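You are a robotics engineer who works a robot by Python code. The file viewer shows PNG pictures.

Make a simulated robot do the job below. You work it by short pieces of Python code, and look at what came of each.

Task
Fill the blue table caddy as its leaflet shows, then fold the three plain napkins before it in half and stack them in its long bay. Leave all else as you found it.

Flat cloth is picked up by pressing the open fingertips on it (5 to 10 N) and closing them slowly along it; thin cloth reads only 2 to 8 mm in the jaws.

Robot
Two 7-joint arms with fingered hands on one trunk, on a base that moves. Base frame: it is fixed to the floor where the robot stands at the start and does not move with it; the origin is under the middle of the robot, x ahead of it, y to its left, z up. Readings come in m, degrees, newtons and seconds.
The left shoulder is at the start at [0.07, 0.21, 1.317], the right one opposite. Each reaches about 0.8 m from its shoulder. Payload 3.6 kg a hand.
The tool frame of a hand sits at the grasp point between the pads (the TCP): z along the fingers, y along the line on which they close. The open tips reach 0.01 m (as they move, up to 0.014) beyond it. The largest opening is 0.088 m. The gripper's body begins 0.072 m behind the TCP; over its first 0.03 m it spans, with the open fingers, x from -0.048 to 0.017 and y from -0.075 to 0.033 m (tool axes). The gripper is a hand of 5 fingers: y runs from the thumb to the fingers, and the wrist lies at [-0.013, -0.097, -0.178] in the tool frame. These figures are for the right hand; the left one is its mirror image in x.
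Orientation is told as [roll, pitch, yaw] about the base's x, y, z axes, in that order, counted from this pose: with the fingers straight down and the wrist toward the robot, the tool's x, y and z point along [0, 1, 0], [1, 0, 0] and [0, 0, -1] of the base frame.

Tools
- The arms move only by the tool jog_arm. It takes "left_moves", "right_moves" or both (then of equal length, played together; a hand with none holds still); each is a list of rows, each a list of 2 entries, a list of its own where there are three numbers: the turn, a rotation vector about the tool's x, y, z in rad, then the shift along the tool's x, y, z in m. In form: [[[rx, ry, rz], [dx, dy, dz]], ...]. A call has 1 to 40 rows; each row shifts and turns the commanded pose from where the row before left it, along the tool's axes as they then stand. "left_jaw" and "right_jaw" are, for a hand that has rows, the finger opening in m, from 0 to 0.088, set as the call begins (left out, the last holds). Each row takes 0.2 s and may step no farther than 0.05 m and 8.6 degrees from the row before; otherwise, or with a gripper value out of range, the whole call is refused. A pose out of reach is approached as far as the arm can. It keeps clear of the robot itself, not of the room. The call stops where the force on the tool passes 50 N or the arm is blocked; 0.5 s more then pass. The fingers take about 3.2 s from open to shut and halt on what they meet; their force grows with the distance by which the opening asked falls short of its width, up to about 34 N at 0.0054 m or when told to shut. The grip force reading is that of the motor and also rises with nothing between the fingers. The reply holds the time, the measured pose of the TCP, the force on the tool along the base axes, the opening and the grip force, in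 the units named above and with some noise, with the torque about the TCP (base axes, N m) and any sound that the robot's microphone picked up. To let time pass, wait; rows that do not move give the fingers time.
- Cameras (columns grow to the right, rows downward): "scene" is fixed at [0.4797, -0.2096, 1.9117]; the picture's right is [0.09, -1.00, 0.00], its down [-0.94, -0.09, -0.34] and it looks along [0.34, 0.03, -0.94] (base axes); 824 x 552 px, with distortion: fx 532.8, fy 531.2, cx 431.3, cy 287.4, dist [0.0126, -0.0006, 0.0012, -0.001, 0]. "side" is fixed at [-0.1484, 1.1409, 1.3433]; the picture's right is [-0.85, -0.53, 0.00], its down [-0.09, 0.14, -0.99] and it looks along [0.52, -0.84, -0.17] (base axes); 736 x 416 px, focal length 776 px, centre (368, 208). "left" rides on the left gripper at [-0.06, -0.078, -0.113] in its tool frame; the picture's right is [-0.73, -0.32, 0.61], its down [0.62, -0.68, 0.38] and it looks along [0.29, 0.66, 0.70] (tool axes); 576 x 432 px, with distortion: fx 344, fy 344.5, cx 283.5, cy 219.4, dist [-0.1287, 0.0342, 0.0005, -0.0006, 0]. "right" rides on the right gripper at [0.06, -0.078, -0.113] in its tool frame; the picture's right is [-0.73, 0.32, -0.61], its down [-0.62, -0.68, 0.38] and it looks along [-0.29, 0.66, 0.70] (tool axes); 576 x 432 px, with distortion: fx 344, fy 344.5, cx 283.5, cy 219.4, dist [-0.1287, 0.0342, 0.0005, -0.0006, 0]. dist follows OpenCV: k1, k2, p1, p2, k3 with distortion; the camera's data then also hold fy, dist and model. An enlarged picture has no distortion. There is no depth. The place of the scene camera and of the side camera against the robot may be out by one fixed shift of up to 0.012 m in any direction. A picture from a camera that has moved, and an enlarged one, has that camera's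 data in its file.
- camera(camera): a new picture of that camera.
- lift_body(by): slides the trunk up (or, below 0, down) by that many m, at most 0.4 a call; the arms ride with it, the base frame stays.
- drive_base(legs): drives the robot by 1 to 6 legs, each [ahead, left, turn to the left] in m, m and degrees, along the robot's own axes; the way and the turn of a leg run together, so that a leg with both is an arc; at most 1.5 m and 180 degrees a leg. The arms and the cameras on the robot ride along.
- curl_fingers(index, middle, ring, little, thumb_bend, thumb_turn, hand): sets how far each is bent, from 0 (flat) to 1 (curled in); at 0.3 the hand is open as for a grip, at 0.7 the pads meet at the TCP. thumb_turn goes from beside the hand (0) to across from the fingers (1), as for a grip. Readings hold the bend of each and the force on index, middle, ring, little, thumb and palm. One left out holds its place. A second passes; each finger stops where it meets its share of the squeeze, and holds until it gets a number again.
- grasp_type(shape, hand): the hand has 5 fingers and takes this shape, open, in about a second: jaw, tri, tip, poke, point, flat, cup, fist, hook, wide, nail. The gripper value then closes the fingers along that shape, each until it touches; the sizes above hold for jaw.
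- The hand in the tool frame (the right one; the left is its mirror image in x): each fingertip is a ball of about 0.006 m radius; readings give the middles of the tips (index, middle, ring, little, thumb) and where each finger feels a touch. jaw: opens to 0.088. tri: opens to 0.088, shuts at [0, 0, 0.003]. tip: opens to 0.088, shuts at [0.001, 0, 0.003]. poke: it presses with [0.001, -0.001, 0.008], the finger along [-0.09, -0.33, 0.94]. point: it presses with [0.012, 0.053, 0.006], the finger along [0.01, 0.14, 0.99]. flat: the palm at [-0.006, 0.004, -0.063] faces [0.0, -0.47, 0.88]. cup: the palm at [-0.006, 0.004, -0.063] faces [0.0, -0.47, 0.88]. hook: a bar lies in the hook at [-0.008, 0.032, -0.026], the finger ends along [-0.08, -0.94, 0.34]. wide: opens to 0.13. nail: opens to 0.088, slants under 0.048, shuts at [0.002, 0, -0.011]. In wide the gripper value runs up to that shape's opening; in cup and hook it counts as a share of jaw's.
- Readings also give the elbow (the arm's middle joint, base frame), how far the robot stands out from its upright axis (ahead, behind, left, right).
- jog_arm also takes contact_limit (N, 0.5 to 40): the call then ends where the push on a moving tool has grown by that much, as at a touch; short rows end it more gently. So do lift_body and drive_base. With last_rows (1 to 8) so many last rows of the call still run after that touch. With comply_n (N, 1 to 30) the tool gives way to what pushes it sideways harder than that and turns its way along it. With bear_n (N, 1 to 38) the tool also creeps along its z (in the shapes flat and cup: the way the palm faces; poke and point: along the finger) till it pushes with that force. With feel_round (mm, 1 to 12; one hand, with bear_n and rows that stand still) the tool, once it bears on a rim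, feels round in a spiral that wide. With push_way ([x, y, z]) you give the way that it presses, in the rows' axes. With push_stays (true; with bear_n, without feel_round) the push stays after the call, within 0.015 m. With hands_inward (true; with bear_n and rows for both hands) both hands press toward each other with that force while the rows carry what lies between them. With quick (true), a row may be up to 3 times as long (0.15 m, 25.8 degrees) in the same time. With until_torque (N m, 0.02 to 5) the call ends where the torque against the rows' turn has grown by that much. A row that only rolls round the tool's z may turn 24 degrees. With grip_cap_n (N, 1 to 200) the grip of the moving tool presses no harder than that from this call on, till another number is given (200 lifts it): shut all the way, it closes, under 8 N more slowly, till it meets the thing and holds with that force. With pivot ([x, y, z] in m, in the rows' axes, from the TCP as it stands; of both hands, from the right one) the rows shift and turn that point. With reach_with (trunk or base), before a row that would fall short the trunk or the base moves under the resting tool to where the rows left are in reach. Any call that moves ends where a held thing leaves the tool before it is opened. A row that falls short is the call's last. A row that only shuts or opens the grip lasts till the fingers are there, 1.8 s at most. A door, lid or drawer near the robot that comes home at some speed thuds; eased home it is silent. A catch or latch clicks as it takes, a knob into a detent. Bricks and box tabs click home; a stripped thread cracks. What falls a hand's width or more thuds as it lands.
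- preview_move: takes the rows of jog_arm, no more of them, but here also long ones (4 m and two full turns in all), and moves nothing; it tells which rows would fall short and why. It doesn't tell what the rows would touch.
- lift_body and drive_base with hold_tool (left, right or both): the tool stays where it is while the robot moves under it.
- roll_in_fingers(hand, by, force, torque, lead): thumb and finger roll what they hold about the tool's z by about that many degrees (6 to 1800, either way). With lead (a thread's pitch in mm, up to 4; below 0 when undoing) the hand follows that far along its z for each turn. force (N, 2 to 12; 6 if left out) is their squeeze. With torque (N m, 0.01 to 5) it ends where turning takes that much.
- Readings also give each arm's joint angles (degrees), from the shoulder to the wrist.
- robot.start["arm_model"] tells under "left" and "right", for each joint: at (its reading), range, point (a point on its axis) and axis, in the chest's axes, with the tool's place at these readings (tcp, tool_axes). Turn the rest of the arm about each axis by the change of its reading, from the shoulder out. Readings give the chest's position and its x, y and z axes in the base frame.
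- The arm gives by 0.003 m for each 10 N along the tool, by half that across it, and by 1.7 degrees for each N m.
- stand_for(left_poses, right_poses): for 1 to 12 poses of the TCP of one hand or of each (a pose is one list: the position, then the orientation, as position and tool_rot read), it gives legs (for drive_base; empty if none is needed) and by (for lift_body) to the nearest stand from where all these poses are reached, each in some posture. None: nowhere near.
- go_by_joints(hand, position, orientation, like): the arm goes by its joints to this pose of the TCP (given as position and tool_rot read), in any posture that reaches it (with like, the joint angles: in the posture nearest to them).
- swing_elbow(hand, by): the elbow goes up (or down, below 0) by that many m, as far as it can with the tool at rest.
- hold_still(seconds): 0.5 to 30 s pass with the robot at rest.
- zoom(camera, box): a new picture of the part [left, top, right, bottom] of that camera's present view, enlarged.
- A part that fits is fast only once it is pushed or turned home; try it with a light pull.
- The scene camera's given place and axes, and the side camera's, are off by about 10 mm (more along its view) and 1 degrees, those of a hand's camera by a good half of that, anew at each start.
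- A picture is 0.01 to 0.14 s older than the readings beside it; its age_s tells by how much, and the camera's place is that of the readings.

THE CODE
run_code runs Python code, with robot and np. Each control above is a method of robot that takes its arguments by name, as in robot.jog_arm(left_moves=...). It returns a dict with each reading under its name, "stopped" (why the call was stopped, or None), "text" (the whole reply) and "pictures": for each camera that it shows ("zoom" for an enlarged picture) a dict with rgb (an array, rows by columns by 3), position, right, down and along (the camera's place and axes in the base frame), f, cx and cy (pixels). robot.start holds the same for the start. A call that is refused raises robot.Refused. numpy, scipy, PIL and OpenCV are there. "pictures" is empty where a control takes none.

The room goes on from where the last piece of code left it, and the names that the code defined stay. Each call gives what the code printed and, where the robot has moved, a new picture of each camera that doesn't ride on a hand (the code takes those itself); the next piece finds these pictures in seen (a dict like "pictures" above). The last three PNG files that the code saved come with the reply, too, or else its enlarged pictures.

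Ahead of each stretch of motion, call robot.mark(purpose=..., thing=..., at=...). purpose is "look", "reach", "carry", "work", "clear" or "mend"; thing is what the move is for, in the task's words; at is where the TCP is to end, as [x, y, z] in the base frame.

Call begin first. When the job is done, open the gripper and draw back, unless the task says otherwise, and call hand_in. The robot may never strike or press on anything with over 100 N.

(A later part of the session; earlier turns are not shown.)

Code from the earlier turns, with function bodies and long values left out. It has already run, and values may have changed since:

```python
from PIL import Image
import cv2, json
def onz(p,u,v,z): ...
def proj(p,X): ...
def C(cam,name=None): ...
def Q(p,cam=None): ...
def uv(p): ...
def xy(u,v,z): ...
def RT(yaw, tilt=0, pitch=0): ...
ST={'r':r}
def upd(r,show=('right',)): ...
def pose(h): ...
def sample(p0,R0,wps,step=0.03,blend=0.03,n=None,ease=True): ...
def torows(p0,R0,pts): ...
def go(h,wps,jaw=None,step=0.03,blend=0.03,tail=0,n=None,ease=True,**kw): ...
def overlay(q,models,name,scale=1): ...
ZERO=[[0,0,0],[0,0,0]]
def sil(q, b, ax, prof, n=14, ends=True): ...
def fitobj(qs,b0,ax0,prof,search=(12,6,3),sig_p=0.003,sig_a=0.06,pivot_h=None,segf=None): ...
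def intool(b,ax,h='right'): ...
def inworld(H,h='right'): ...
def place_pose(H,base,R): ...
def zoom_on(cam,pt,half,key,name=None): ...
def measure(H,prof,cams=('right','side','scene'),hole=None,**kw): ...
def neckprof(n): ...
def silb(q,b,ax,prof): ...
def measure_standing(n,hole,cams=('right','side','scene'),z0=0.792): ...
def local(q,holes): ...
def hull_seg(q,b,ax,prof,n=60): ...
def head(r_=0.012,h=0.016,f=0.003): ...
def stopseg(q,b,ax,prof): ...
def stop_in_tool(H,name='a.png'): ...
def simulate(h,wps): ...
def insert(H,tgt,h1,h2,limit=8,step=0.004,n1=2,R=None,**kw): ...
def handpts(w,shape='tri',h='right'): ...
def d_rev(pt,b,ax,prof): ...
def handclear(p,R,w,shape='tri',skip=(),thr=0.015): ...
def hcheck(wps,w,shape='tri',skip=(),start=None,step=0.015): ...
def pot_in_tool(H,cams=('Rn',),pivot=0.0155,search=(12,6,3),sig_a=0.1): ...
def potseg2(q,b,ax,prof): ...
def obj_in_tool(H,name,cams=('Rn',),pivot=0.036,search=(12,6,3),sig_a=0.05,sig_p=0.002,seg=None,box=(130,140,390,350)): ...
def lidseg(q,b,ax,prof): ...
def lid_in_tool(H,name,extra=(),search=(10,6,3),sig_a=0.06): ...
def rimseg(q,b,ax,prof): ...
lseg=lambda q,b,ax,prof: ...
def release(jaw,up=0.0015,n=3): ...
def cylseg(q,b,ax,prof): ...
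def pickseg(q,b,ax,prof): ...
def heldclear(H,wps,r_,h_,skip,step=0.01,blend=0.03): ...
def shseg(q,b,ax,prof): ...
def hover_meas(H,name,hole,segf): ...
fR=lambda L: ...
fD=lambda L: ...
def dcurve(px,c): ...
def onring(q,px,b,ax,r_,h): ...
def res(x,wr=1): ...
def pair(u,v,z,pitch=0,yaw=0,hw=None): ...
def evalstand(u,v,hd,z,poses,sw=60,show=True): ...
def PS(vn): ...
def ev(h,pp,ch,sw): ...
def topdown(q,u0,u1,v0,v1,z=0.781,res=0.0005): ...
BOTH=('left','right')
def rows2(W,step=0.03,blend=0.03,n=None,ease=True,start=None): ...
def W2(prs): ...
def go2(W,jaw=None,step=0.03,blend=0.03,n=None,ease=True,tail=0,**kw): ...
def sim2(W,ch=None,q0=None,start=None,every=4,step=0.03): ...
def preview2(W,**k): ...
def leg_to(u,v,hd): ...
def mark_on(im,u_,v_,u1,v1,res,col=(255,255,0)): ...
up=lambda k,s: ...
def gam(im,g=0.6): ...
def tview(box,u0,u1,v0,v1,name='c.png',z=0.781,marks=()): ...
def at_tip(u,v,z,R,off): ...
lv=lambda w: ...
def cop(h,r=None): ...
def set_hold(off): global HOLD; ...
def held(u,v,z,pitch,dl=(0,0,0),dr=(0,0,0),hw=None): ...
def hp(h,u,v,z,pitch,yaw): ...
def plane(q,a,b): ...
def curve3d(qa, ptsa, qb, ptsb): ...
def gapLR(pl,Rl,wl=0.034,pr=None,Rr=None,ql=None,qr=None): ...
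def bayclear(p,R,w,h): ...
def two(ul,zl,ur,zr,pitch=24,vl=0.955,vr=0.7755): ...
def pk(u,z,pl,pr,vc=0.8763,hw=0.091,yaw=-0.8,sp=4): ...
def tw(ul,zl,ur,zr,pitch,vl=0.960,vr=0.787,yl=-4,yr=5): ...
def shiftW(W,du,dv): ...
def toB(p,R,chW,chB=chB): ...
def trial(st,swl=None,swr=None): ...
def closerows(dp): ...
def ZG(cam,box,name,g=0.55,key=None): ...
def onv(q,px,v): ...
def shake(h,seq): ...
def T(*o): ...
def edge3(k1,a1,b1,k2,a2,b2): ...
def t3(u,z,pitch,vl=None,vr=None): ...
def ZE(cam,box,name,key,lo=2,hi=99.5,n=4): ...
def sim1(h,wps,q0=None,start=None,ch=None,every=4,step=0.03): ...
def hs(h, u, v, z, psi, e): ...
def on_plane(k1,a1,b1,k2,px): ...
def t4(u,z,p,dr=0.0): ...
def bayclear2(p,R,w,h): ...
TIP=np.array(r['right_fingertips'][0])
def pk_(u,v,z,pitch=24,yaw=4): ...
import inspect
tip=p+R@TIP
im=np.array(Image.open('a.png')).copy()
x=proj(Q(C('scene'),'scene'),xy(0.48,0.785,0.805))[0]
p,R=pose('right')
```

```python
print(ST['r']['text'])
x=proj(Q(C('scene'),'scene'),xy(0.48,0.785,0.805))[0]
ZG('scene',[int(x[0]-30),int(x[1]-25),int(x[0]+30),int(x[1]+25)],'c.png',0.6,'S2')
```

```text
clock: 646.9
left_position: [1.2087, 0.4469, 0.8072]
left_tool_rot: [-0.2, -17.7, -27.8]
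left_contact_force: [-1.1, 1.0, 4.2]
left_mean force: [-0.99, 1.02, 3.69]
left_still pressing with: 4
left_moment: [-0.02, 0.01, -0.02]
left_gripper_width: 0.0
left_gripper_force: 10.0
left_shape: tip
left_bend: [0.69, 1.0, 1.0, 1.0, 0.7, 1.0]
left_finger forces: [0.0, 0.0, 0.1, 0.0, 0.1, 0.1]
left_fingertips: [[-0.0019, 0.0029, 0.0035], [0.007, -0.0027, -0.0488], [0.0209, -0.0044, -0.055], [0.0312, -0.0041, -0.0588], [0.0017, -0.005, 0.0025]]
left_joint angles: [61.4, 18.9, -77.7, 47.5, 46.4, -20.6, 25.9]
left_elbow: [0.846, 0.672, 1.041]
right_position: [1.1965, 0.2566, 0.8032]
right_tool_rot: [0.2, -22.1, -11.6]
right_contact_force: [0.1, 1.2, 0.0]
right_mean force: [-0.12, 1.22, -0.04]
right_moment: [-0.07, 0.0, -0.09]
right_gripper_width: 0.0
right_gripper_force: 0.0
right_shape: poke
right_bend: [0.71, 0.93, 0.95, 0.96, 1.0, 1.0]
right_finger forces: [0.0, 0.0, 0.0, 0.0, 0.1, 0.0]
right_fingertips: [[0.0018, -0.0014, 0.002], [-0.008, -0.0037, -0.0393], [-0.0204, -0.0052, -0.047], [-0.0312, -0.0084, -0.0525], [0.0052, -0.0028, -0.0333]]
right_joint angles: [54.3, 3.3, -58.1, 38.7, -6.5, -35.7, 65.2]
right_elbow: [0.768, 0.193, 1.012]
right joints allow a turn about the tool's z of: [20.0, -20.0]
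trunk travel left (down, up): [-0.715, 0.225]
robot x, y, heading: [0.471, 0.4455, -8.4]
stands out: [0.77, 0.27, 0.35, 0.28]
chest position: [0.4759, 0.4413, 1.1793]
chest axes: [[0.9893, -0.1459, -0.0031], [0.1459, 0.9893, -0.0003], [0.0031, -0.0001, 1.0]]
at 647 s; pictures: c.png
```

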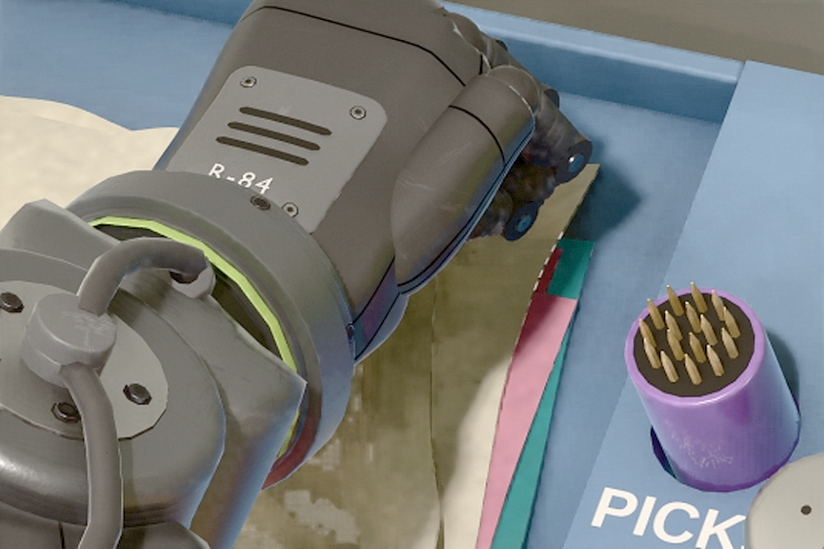

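```python
p0,R0=pose('right'); t0=uv(p0+R0@TIP)
wps=[pk_(0.503,0.759,t0[2],22,-6)]
rows=[ZERO]*4+torows(p0,R0,sample(p0,R0,wps,0.004,0.03,None,True))+[ZERO]*1
print(len(rows))
r=upd(robot.jog_arm(right_moves=rows,bear_n=3),('right','left'))
p,R=pose('right'); print(uv(p+R@TIP))
ZG('right',[100,130,400,432],'a.png',0.6,'R1')
ZG('left',[200,0,576,400],'b.png',0.7,'L2')
tview([150,100,320,214],0.33,0.57,0.69,1.05,'c.png',z=0.80)
```

```text
15
right uvz [0.5032 0.7568 0.8005] rot [-0.3, -21.7, -13.8] F [-0.1, 1.5, 1.2] w 0.0 g 0.0 q [54.0, 5.5, -56.8, 39.0, -6.2, -36.1, 64.8] elbow [0.084 0.654 1.011]
left uvz [0.4868 0.978  0.8071] rot [-0.2, -17.7, -27.8] F [-0.6, 1.1, 4.2] w 0.0 g 9.8 q [61.3, 18.9, -77.6, 47.5, 46.3, -20.6, 26.0] elbow [0.098 1.154 1.041]
["right joints allow a turn about the tool's z of: [20.0, -20.0]"]
[0.5029 0.7586 0.7981]
at 650 s; pictures: scene, side, a.png, b.png, c.png
```

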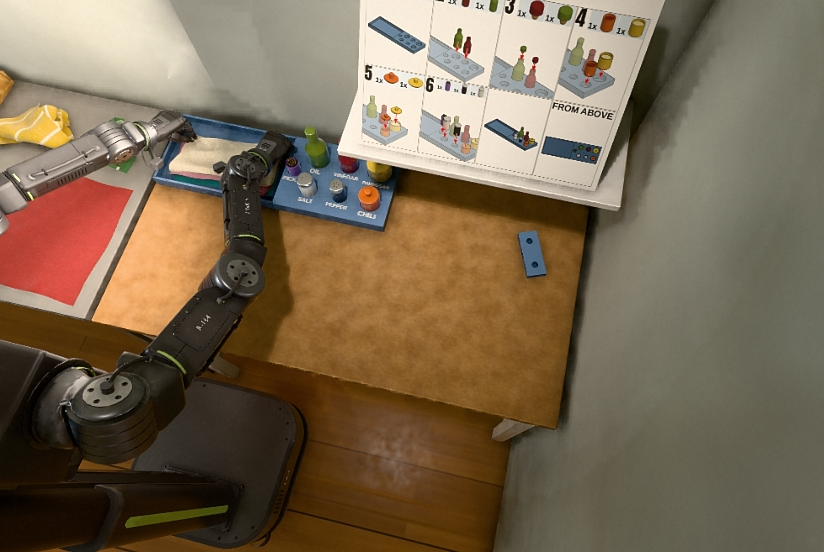

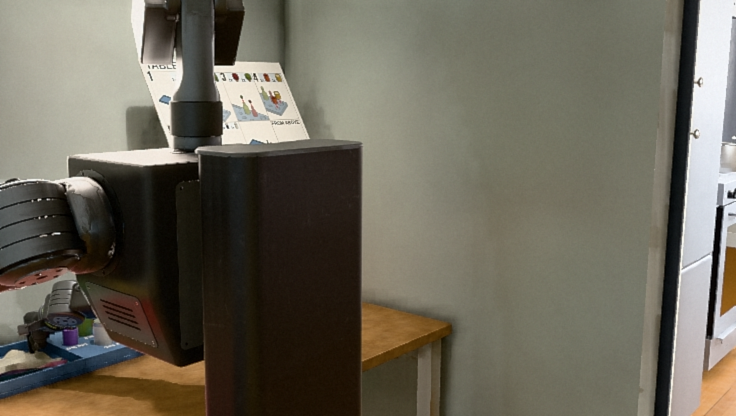

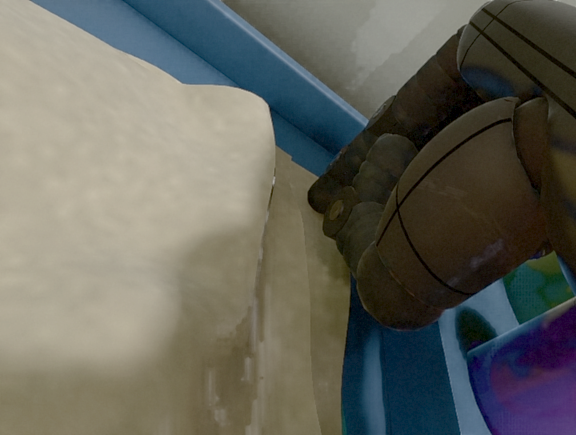

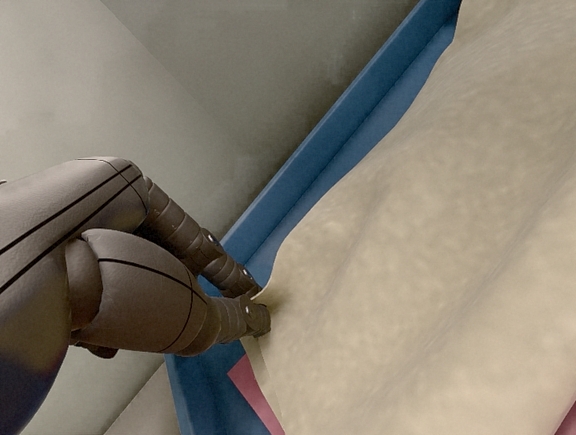

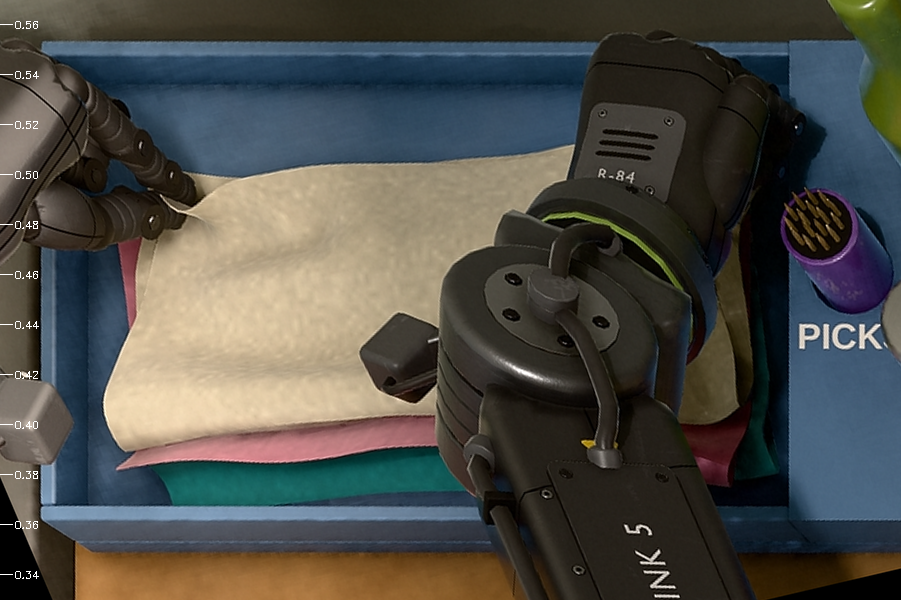

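```python
ZG('right',[190,200,330,340],'a.png',0.5,'R1')
ZG('right',[150,280,350,432],'b.png',0.5,'R2')
x=proj(Q(C('scene'),'scene'),xy(0.46,0.765,0.805))[0]
ZG('scene',[int(x[0]-30),int(x[1]-25),int(x[0]+30),int(x[1]+25)],'c.png',0.5,'S2')
```

```text
at 650 s; pictures: a.png, b.png, c.png
```

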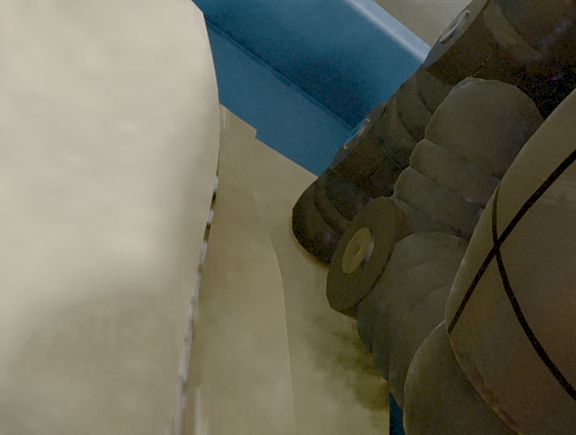

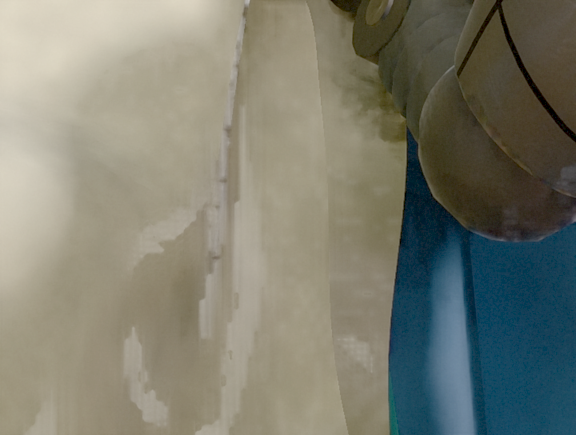

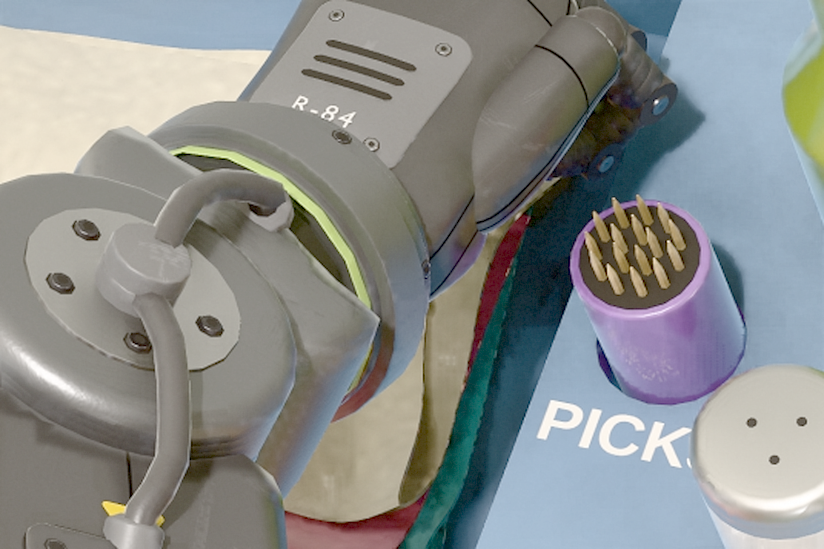

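```python
for z in (0.794,0.798):
    print('z',z)
    for nm,k,a,b in [('top corner','R1',256,130),('top edge','R1',256,200),('top edge','R1',280,270),('top edge','R1',293,430),('low far edge','R1',260,142),('low far edge','R1',318,176),('low right edge','R1',390,420),('top edge','R2',328,250),('top edge','R2',345,430),('low edge','R2',400,250),('low edge','R2',390,430)]:
        print(nm,uv(onz(Q(k),a,b,z)).round(4))
```

```text
z 0.794
top corner [0.519  0.7705 0.794 ]
top edge [0.5043 0.7691 0.794 ]
top edge [0.4942 0.7639 0.794 ]
top edge [0.4709 0.7601 0.794 ]
low far edge [0.517  0.7695 0.794 ]
low far edge [0.5185 0.7579 0.794 ]
low right edge [0.4806 0.7438 0.794 ]
top edge [0.4583 0.7586 0.794 ]
top edge [0.4388 0.755  0.794 ]
low edge [0.4636 0.7459 0.794 ]
low edge [0.4407 0.7482 0.794 ]
z 0.798
top corner [0.5129 0.7733 0.798 ]
top edge [0.4989 0.7719 0.798 ]
top edge [0.4893 0.767  0.798 ]
top edge [0.4671 0.7634 0.798 ]
low far edge [0.5109 0.7723 0.798 ]
low far edge [0.5123 0.7612 0.798 ]
low right edge [0.4763 0.7479 0.798 ]
top edge [0.4551 0.7619 0.798 ]
top edge [0.4366 0.7585 0.798 ]
low edge [0.4602 0.7498 0.798 ]
low edge [0.4384 0.7521 0.798 ]
at 650 s; pictures: none, as the robot has not moved
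```

```python
for z in (0.796,0.804,0.812):
    print('z',z,[uv(onz(Q('R1'),a,b,z)).round(4)[:2].tolist() for a,b in [(200,10),(218,100),(217,180),(195,300),(180,420)]])
ZG('right',[0,100,330,400],'a.png',0.8,'R3')
ZG('left',[380,0,576,150],'b.png',0.8,'L3')
ZG('side',[0,280,140,400],'c.png',0.6,'D3')
```

```text
z 0.796 [[0.5351, 0.7853], [0.5167, 0.7792], [0.5005, 0.7772], [0.4788, 0.7775], [0.4626, 0.7769]]
z 0.804 [[0.5208, 0.7895], [0.5043, 0.784], [0.4897, 0.7822], [0.4702, 0.7825], [0.4556, 0.7819]]
z 0.812 [[0.5065, 0.7936], [0.4919, 0.7887], [0.4789, 0.7871], [0.4616, 0.7874], [0.4486, 0.7869]]
at 650 s; pictures: a.png, b.png, c.png
```

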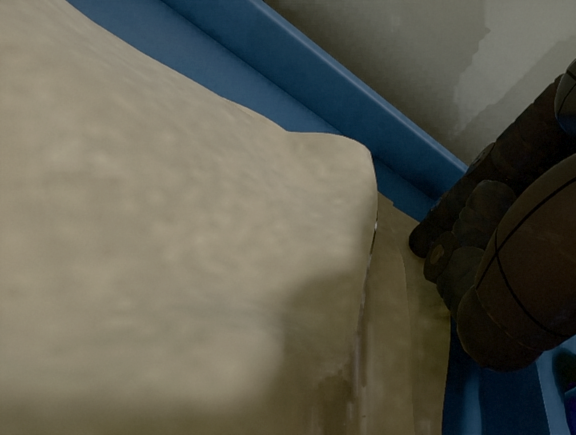

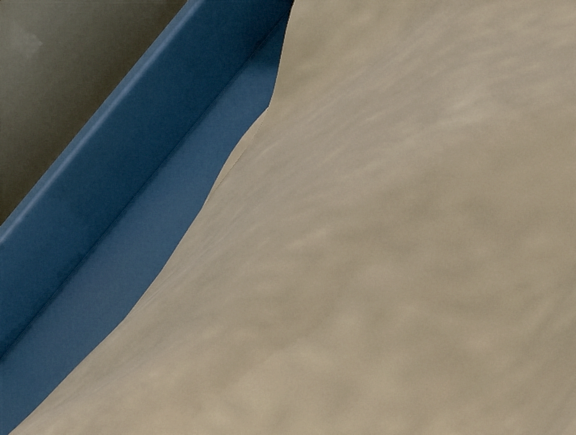

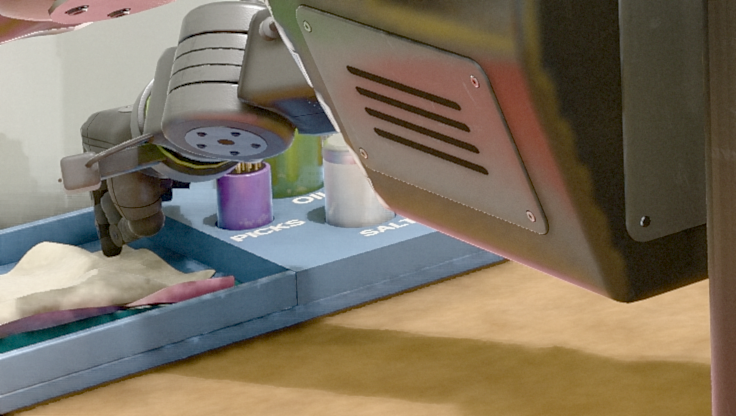

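```python
ft=np.array(ST['r']['right_fingertips'])
def pk2(u,v,z,pitch,yaw,tilt):
    R=RT(yaw,tilt,pitch); return (xy(u,v,z)-R@TIP,R)
extra=np.array([[-0.042,0.0,-0.06],[-0.042,0.015,-0.055],[-0.042,-0.015,-0.065],[-0.042,-0.02,-0.085],[-0.036,0.0,-0.04]])
for args in [(0.5029,0.7586,0.798,22,-6,0),(0.502,0.752,0.798,22,-6,0),(0.502,0.752,0.798,22,-6,8),(0.502,0.752,0.798,22,-6,-8)]:
    p,R=pk2(*args); pts=np.array([uv(p+R@x) for x in np.vstack([ft,extra])])
    d=np.sqrt(np.maximum(np.hypot(pts[:,0]-0.454,pts[:,1]-0.7036)-0.017,0)**2+np.maximum(pts[:,2]-0.857,0)**2)-0.006
    print(args,d.round(3))
```

```text
(0.5029, 0.7586, 0.798, 22, -6, 0) [ 0.052  0.033  0.02   0.008  0.046  0.003  0.017 -0.006  0.009  0.013]
(0.502, 0.752, 0.798, 22, -6, 0) [ 0.047  0.027  0.014  0.003  0.04  -0.     0.015 -0.006  0.009  0.009]
(0.502, 0.752, 0.798, 22, -6, 8) [ 0.047  0.023  0.01  -0.002  0.036 -0.002  0.014 -0.006  0.002  0.007]
(0.502, 0.752, 0.798, 22, -6, -8) [ 0.047  0.032  0.02   0.008  0.044  0.005  0.018 -0.002  0.015  0.012]
at 650 s; pictures: none, as the robot has not moved
```

```python
wps=[pk2(0.502,0.762,0.807,21,-6,-2),pk2(0.498,0.779,0.806,20,-5,-8),pk2(0.498,0.780,0.801,20,-5,-8)]
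sim1('right',wps+[pk2(0.501,0.755,0.80,20,-5,-8)],step=0.01)
```

```text
0 [0.503, 0.758, 0.802] e0.000 [55, 5, -57, 38, -6, -36, 64] sw52 {'shelf': (np.float64(0.218), 'fore'), 'wall': (np.float64(0.11), 'flange'), 'table': (np.float64(0.069), 'flange')}
 4 [0.499, 0.774, 0.806] e0.000 [56, 1, -59, 35, -6, -40, 60] sw52 {'shelf': (np.float64(0.229), 'fore'), 'wall': (np.float64(0.11), 'flange'), 'table': (np.float64(0.071), 'cam')}
 8 [0.502, 0.753, 0.803] e0.000 [56, 3, -59, 35, -5, -39, 59] sw53 {'shelf': (np.float64(0.219), 'fore'), 'wall': (np.float64(0.108), 'flange'), 'table': (np.float64(0.067), 'cam')}
at 650 s; pictures: none, as the robot has not moved
```

```python
robot.mark(purpose='work',thing='white napkin (smooth its corner)',at=list(pk2(0.501,0.755,0.798,20,-5,-8)[0]))
r=go('right',wps,step=0.008,blend=0.005)
p0,R0=pose('right'); t0=uv(p0+R0@TIP); print(t0)
ZG('right',[100,130,400,432],'b.png',0.6,'R0')
rows=[ZERO]*4+torows(p0,R0,sample(p0,R0,[pk2(0.501,0.7555,t0[2],20,-5,-8)],0.003,0.03,None,True))+[ZERO]
r=upd(robot.jog_arm(right_moves=rows,bear_n=3),('right','left'))
p,R=pose('right'); print(uv(p+R@TIP))
ZG('right',[100,130,400,432],'a.png',0.6,'R1')
tview([150,100,320,214],0.33,0.57,0.69,1.05,'c.png',z=0.80)
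```

```text
right uvz [0.4989 0.7783 0.8026] rot [-8.5, -19.7, -9.9] F [0.3, 1.6, 0.9] w 0.0 g 0.1 q [56.3, 0.6, -59.0, 34.6, -6.9, -40.7, 60.3] elbow [0.09  0.681 1.022]
["right joints allow a turn about the tool's z of: [10.0, -30.0]"]
  err mm [ 0.4 -0.2 -1. ] deg 0.1 sw 52 shelf (np.float64(0.234), 'fore') chest z 1.1793
[0.4984 0.7798 0.8   ]
right uvz [0.5023 0.7543 0.8007] rot [-8.4, -19.8, -9.9] F [0.0, 1.9, 1.9] w 0.0 g 0.1 q [55.9, 3.2, -58.2, 35.5, -5.6, -39.0, 58.5] elbow [0.089 0.667 1.02 ]
left uvz [0.4867 0.9782 0.8072] rot [-0.2, -17.7, -27.8] F [-0.5, 0.8, 3.9] w 0.0 g 10.0 q [61.3, 18.9, -77.6, 47.5, 46.3, -20.6, 25.9] elbow [0.098 1.153 1.041]
["right joints allow a turn about the tool's z of: [20.0, -30.0]"]
[0.5018 0.7558 0.7981]
at 656 s; pictures: scene, side, b.png, a.png, c.png
```

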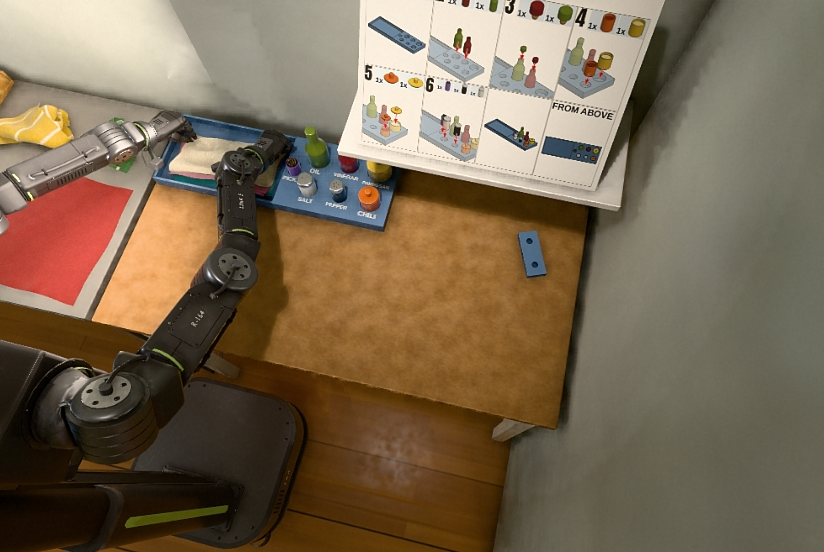

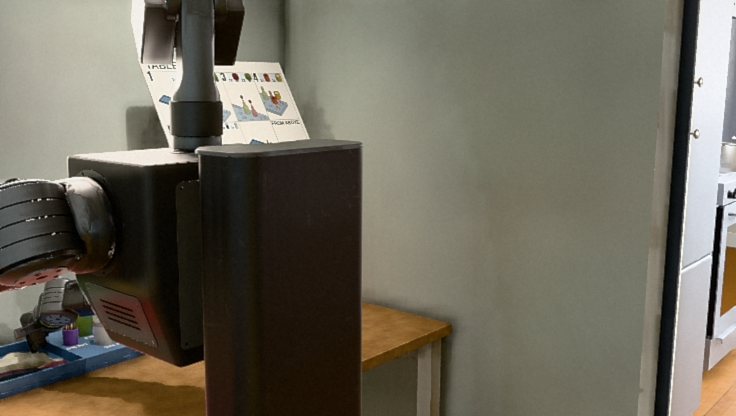

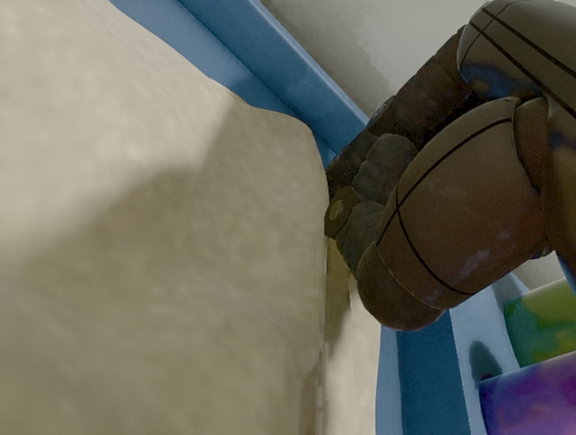

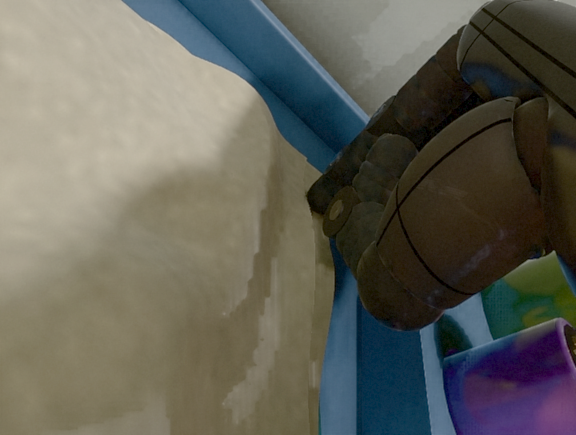

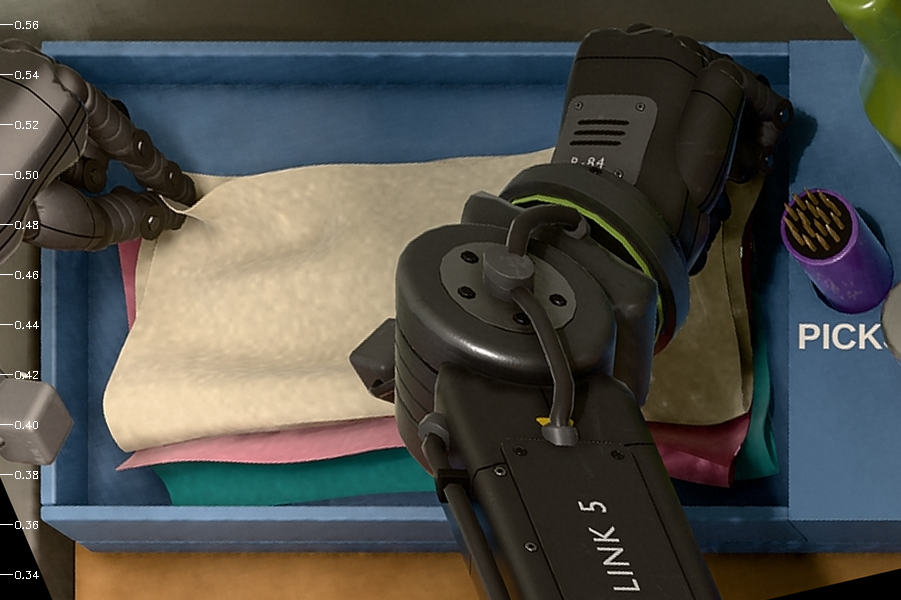

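```python
ZG('right',[210,200,330,320],'a.png',0.5,'R1')
ZG('left',[240,240,340,340],'b.png',0.6,'L1')
x=proj(Q(C('scene'),'scene'),xy(0.485,0.985,0.805))[0]
ZG('scene',[int(x[0]-18),int(x[1]-14),int(x[0]+18),int(x[1]+14)],'c.png',0.6,'S2')
```

```text
at 656 s; pictures: a.png, b.png, c.png
```

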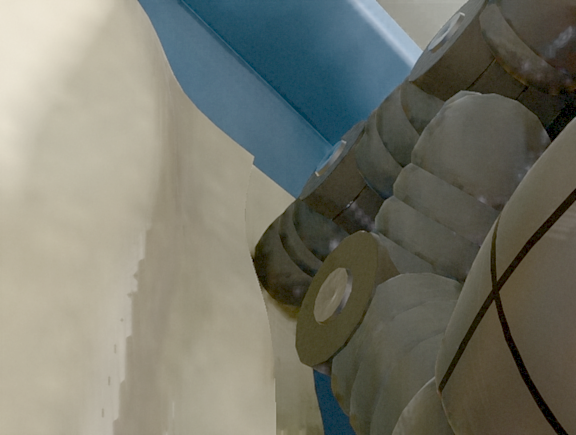

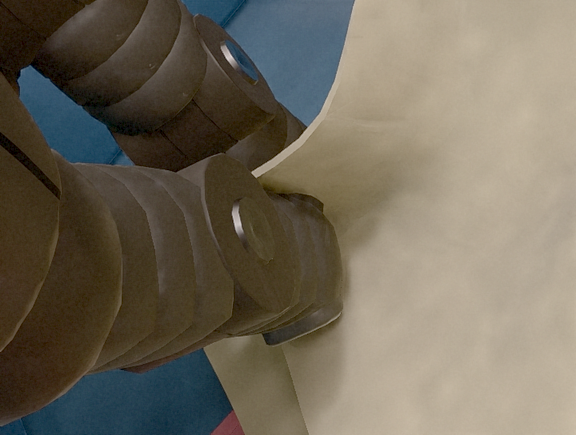

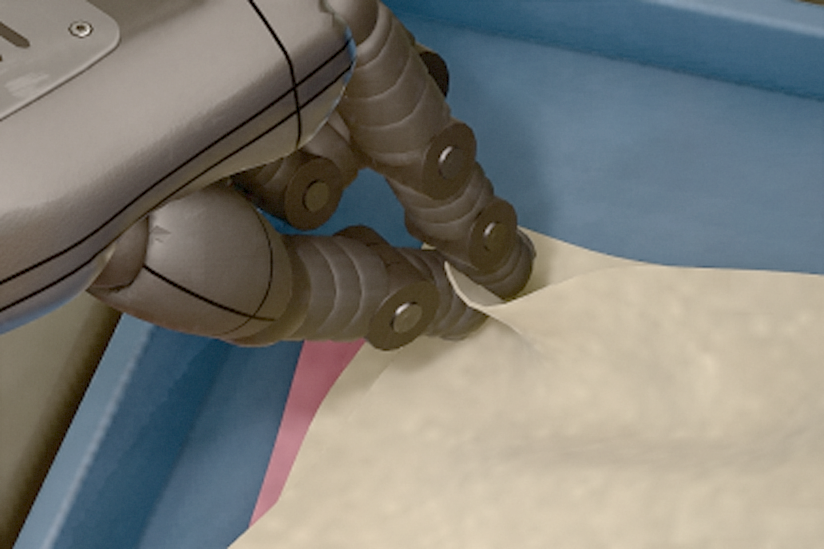

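```python
for nm,k,a,b in [('top corner','R1',253,157),('low far edge','R1',295,197),('top edge','R1',275,420),('low edge','R1',322,420)]:
    print(nm,uv(onz(Q(k),a,b,0.796)).round(4))
pL,RL=pose('left'); print(uv(pL))
for (u,v,z,pt,yw,w) in [(0.4867,0.978,0.807,18,-20,0.0),(0.493,0.977,0.811,18,-20,0.02),(0.503,0.979,0.813,20,-20,0.02),(0.508,0.981,0.817,22,-20,0.02),(0.508,0.981,0.835,24,-20,0.02),(0.49,0.98,0.88,24,-20,0.02)]:
    p,R=hp('left',u,v,z,pt,yw); print((u,v,z),bayclear2(p,R,w,'left'),'thumb',uv(p+R@np.array([0,-w/2-0.005,0.0025])).round(3),'index',uv(p+R@np.array([0,w/2+0.004,0.0035])).round(3))
```

```text
top corner [0.5168 0.7641 0.796 ]
low far edge [0.5166 0.7558 0.796 ]
top edge [0.4805 0.7555 0.796 ]
low edge [0.4854 0.7479 0.796 ]
[0.4867 0.9782 0.8072]
(0.4867, 0.978, 0.807) (0.025, 'ring', 'left') thumb [0.483 0.979 0.803] index [0.491 0.976 0.805]
(0.493, 0.977, 0.811) (0.0249, 'index', 'far') thumb [0.48  0.982 0.804] index [0.507 0.972 0.812]
(0.503, 0.979, 0.813) (0.016, 'index', 'far') thumb [0.491 0.984 0.806] index [0.516 0.974 0.814]
(0.508, 0.981, 0.817) (0.0128, 'index', 'far') thumb [0.496 0.985 0.809] index [0.521 0.976 0.819]
(0.508, 0.981, 0.835) (0.0257, 'index', 'far') thumb [0.496 0.985 0.827] index [0.521 0.976 0.837]
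(0.49, 0.98, 0.88) (0.0493, 'index', 'wall') thumb [0.478 0.984 0.872] index [0.503 0.975 0.882]
at 656 s; pictures: none, as the robot has not moved
```

```python
end=hp('left',0.500,0.982,0.85,22,-20)
robot.mark(purpose='clear',thing='white napkin',at=list(end[0]))
p0,R0=pose('left')
w1=hp('left',0.493,0.978,0.811,18,-20)
pts=sample(p0,R0,[w1],0.003,0.003,4,False)
pts+=sample(*w1,[hp('left',0.504,0.980,0.813,20,-20),hp('left',0.508,0.982,0.820,22,-20),hp('left',0.508,0.982,0.835,22,-20),end],0.007,0.004,None,True)
rows=torows(p0,R0,pts); print(len(rows))
r=upd(robot.jog_arm(left_moves=rows,left_jaw=0.02),BOTH)
C('left','a.png')
tview([150,100,320,214],0.33,0.57,0.69,1.05,'c.png',z=0.80)
```

```text
14
left uvz [0.4997 0.9828 0.8482] rot [0.3, -22.0, -27.6] F [0.4, 0.1, -0.3] w 0.0187 g 0.2 q [61.7, 21.7, -72.9, 53.1, 40.2, -22.2, 28.9] elbow [0.096 1.168 1.047]
right uvz [0.5025 0.7544 0.8003] rot [-8.4, -19.7, -9.9] F [-0.2, 2.0, 2.6] w 0.0 g 0.0 q [55.8, 3.3, -58.2, 35.6, -5.6, -39.1, 58.5] elbow [0.089 0.667 1.019]
["left joints allow a turn about the tool's z of: [0.0, -80.0]"]
at 660 s; pictures: scene, side, a.png, c.png
```

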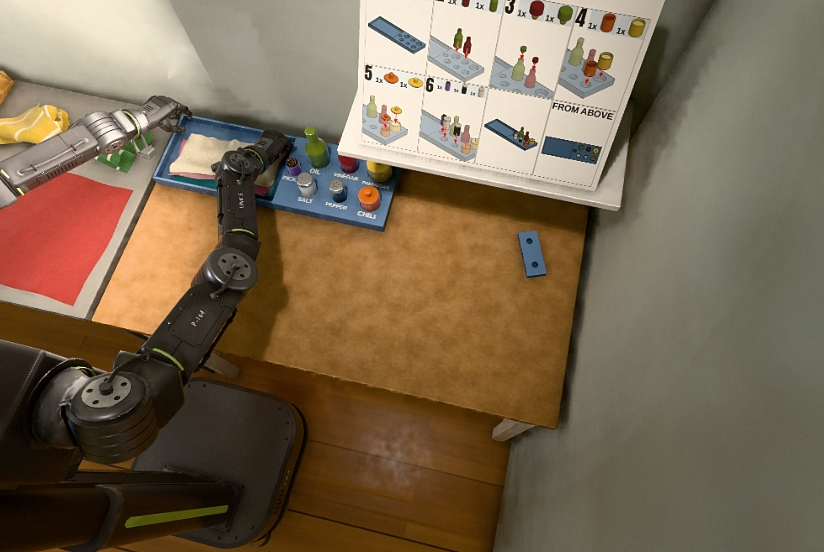

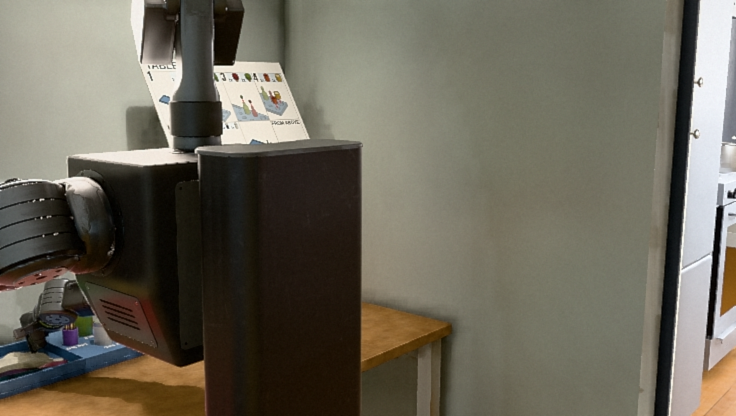

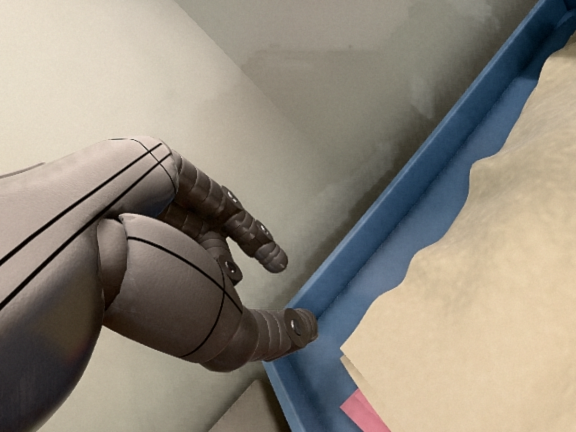

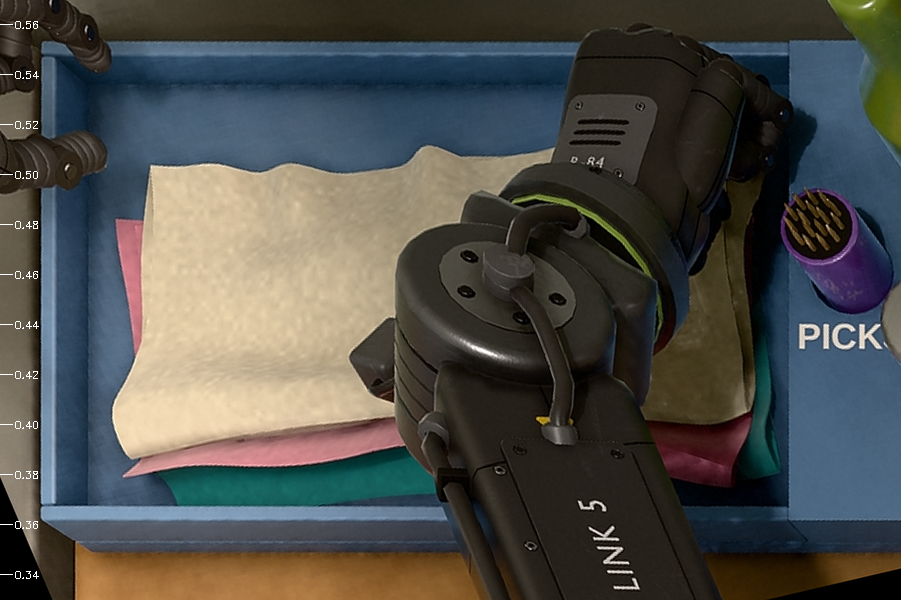

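```python
W={'left':[hp('left',0.49,0.985,0.885,23,-20),hp('left',0.42,1.0,0.95,25,-18),hp('left',0.30,1.03,0.99,28,-12)],
   'right':[pk2(0.501,0.758,0.835,20,-5,-8),pk2(0.47,0.785,0.91,22,-4,-4),pk2(0.40,0.78,0.965,25,0,0),pk2(0.30,0.75,0.99,28,5,0)]}
sim2(W,every=2)
rows,pts=rows2(W)
for i in range(6): 
    p,R=pts['right'][i]; print(uv(p+R@TIP).round(3))
preview2(W)
```

```text
0 | l [0.5, 0.98, 0.86] e0.000 [62, 22, -73, 54, 40, -23, 29] sw73 wall0.10 sh0.46 | r [0.5, 0.75, 0.81] e0.000 [56, 4, -58, 37, -4, -40, 57] sw52 wall0.11 sh0.22 gap0.094
 2 | l [0.48, 0.99, 0.89] e0.000 [62, 28, -70, 67, 35, -30, 34] sw71 wall0.12 sh0.45 | r [0.49, 0.76, 0.86] e0.000 [55, 9, -57, 53, -1, -50, 54] sw52 wall0.12 sh0.20 gap0.090
 4 | l [0.45, 0.99, 0.92] e0.000 [59, 35, -66, 83, 29, -38, 42] sw70 wall0.16 sh0.45 | r [0.47, 0.78, 0.91] e0.000 [55, 13, -55, 69, 1, -60, 53] sw51 wall0.14 sh0.19 gap0.082
 6 | l [0.41, 1.0, 0.95] e0.000 [57, 41, -64, 97, 26, -45, 47] sw70 wall0.20 sh0.46 | r [0.43, 0.78, 0.94] e0.000 [51, 21, -53, 88, 4, -67, 53] sw51 wall0.19 sh0.19 gap0.092
 8 | l [0.37, 1.01, 0.97] e0.000 [53, 48, -61, 110, 21, -52, 54] sw70 wall0.25 sh0.47 | r [0.38, 0.77, 0.97] e0.000 [47, 28, -51, 105, 5, -72, 54] sw52 wall0.24 sh0.20 gap0.111
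10 | l [0.32, 1.02, 0.98] e0.000 [50, 54, -59, 122, 17, -58, 60] sw72 wall0.29 sh0.49 | r [0.33, 0.76, 0.99] e0.000 [43, 36, -50, 120, 6, -75, 55] sw55 wall0.29 sh0.21 gap0.138
12 | l [0.3, 1.03, 0.99] e0.000 [48, 56, -58, 128, 15, -61, 62] sw73 wall0.32 sh0.49 | r [0.3, 0.75, 0.99] e0.000 [40, 40, -49, 127, 7, -76, 56] sw56 wall0.32 sh0.22 gap0.152
[0.502 0.756 0.806]
[0.501 0.758 0.827]
[0.493 0.765 0.853]
[0.483 0.774 0.879]
[0.472 0.782 0.904]
[0.452 0.784 0.924]
every row is in reach
left fingertips at the last pose, as now bent (base frame): [[1.045, 0.519, 0.995], [1.013, 0.538, 1.024], [1.012, 0.553, 1.028], [1.012, 0.563, 1.032], [1.018, 0.529, 0.979]]
right fingertips at the last pose, as now bent (base frame): [[0.994, 0.246, 0.989], [0.969, 0.237, 1.025], [0.963, 0.224, 1.03], [0.958, 0.215, 1.033], [0.973, 0.25, 1.02]]
at 660 s; pictures: scene, side
```

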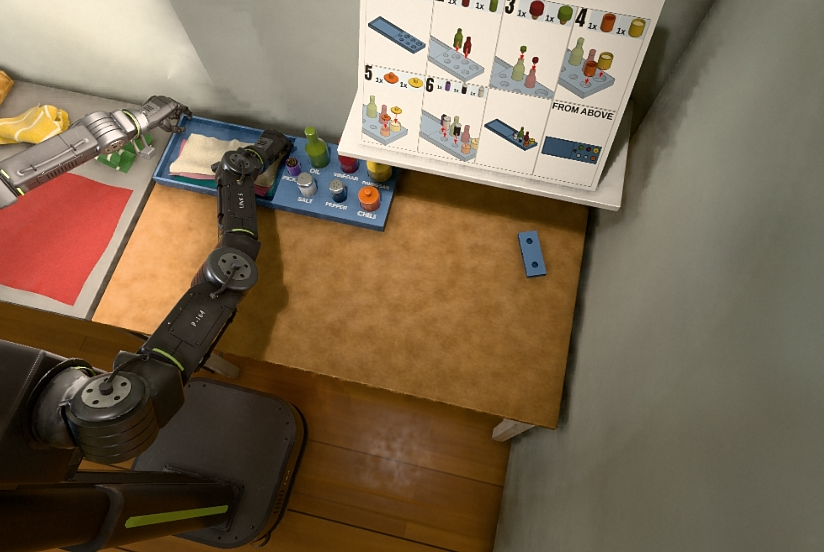

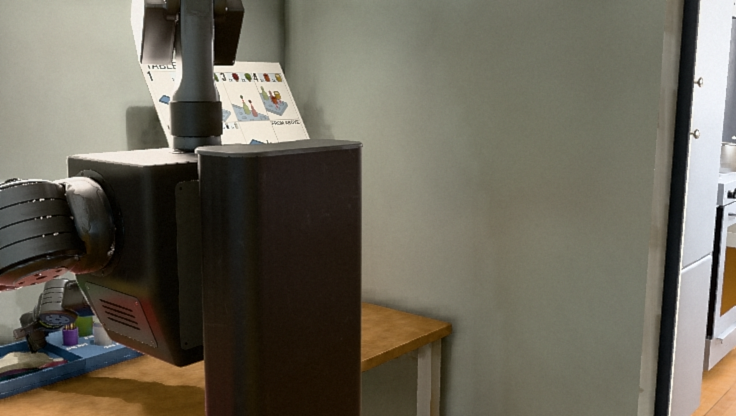

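```python
W={'left':[hp('left',0.48,0.987,0.885,23,-20),hp('left',0.40,1.01,0.925,26,-18),hp('left',0.25,1.05,0.93,32,-12)],
   'right':[pk2(0.501,0.758,0.835,20,-5,-8),pk2(0.47,0.79,0.90,22,-4,-4),pk2(0.37,0.78,0.93,26,0,0),pk2(0.23,0.72,0.915,34,5,0)]}
sim2(W,every=3); preview2(W)
rows,pts=rows2(W)
# clearance of the right hand's points from picks / salt / oil on the way
best=9
for p,R in pts['right'][1:]:
    for n,p_,r_ in handpts(0,'tip','right'):
        u,v,z=uv(p+R@p_)
        for (cu,cv,cr,top) in [(0.454,0.7036,0.017,0.858),(0.4115,0.655,0.022,0.875),(0.50,0.655,0.028,0.95)]:
            best=min(best,np.hypot(max(np.hypot(u-cu,v-cv)-cr,0),max(z-top,0))-r_)
print('min clearance',best)
```

```text
0 | l [0.5, 0.98, 0.85] e0.000 [62, 22, -72, 55, 39, -23, 30] sw73 wall0.11 sh0.46 | r [0.5, 0.75, 0.81] e0.000 [56, 4, -58, 37, -4, -40, 57] sw52 wall0.11 sh0.22 gap0.094
 3 | l [0.46, 0.99, 0.9] e0.000 [58, 32, -67, 76, 30, -33, 39] sw70 wall0.15 sh0.46 | r [0.48, 0.78, 0.88] e0.000 [55, 11, -56, 62, 0, -55, 54] sw51 wall0.13 sh0.20 gap0.085
 6 | l [0.4, 1.01, 0.92] e0.000 [52, 43, -62, 98, 21, -42, 49] sw70 wall0.21 sh0.47 | r [0.42, 0.78, 0.92] e0.000 [48, 21, -54, 90, 0, -66, 56] sw51 wall0.20 sh0.21 gap0.097
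 9 | l [0.34, 1.03, 0.93] e0.000 [42, 51, -58, 115, 10, -48, 59] sw71 wall0.28 sh0.50 | r [0.34, 0.76, 0.93] e0.000 [38, 33, -53, 114, -4, -70, 60] sw54 wall0.29 sh0.23 gap0.134
12 | l [0.27, 1.04, 0.93] e0.000 [31, 60, -54, 129, -2, -52, 69] sw74 wall0.35 sh0.53 | r [0.26, 0.73, 0.92] e0.000 [24, 47, -53, 131, -13, -67, 68] sw60 wall0.37 sh0.26 gap0.187
14 | l [0.25, 1.05, 0.93] e0.000 [27, 63, -54, 133, -7, -54, 73] sw76 wall0.37 sh0.55 | r [0.23, 0.72, 0.92] e0.000 [19, 52, -52, 135, -18, -65, 71] sw64 wall0.38 sh0.27 gap0.205
every row is in reach
left fingertips at the last pose, as now bent (base frame): [[0.998, 0.545, 0.936], [0.964, 0.565, 0.962], [0.963, 0.581, 0.966], [0.962, 0.59, 0.97], [0.972, 0.555, 0.918]]
right fingertips at the last pose, as now bent (base frame): [[0.921, 0.225, 0.914], [0.893, 0.216, 0.947], [0.886, 0.204, 0.952], [0.881, 0.194, 0.955], [0.897, 0.229, 0.942]]
min clearance 0.01998087195359747
at 660 s; pictures: scene, side
```

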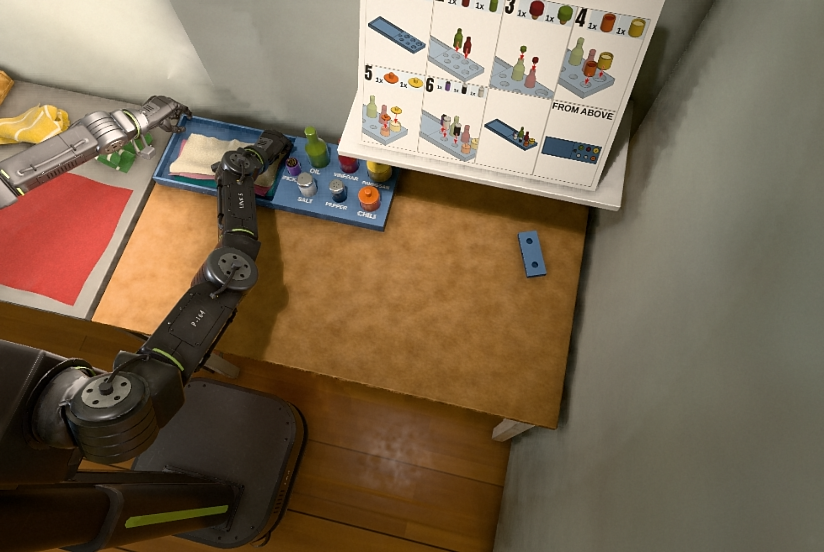

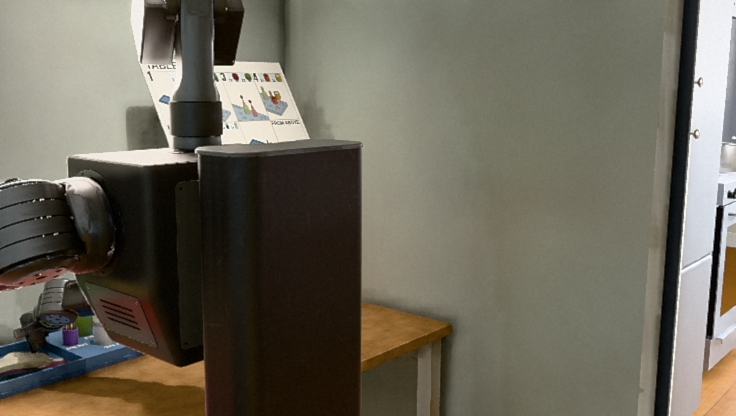

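```python
robot.mark(purpose='clear',thing='napkins in the long bay',at=list(W['right'][-1][0]))
rows,pts=rows2(W,step=0.025)
r=upd(robot.jog_arm(left_moves=rows['left'],right_moves=rows['right'],left_jaw=0.088),BOTH)
tview([150,100,320,214],0.33,0.57,0.69,1.05,'c.png',z=0.80)
C('left','a.png'); C('right','b.png')
```

```text
left uvz [0.25   1.0512 0.9295] rot [0.0, -32.1, -19.9] F [0.6, 0.5, -1.0] w 0.078 g 0.1 q [26.0, 63.2, -53.1, 133.5, -7.0, -52.8, 72.9] elbow [-0.081  1.346  1.044]
right uvz [0.2296 0.7171 0.9158] rot [-0.2, -33.9, -2.3] F [0.3, 1.7, 0.1] w 0.0 g 0.1 q [18.3, 51.9, -51.4, 135.1, -18.4, -64.3, 70.5] elbow [-0.095  0.434  0.989]
["left joints allow a turn about the tool's z of: [50.0, -30.0]", "right joints allow a turn about the tool's z of: [60.0, -270.0]"]
at 666 s; pictures: scene, side, c.png, a.png, b.png
```

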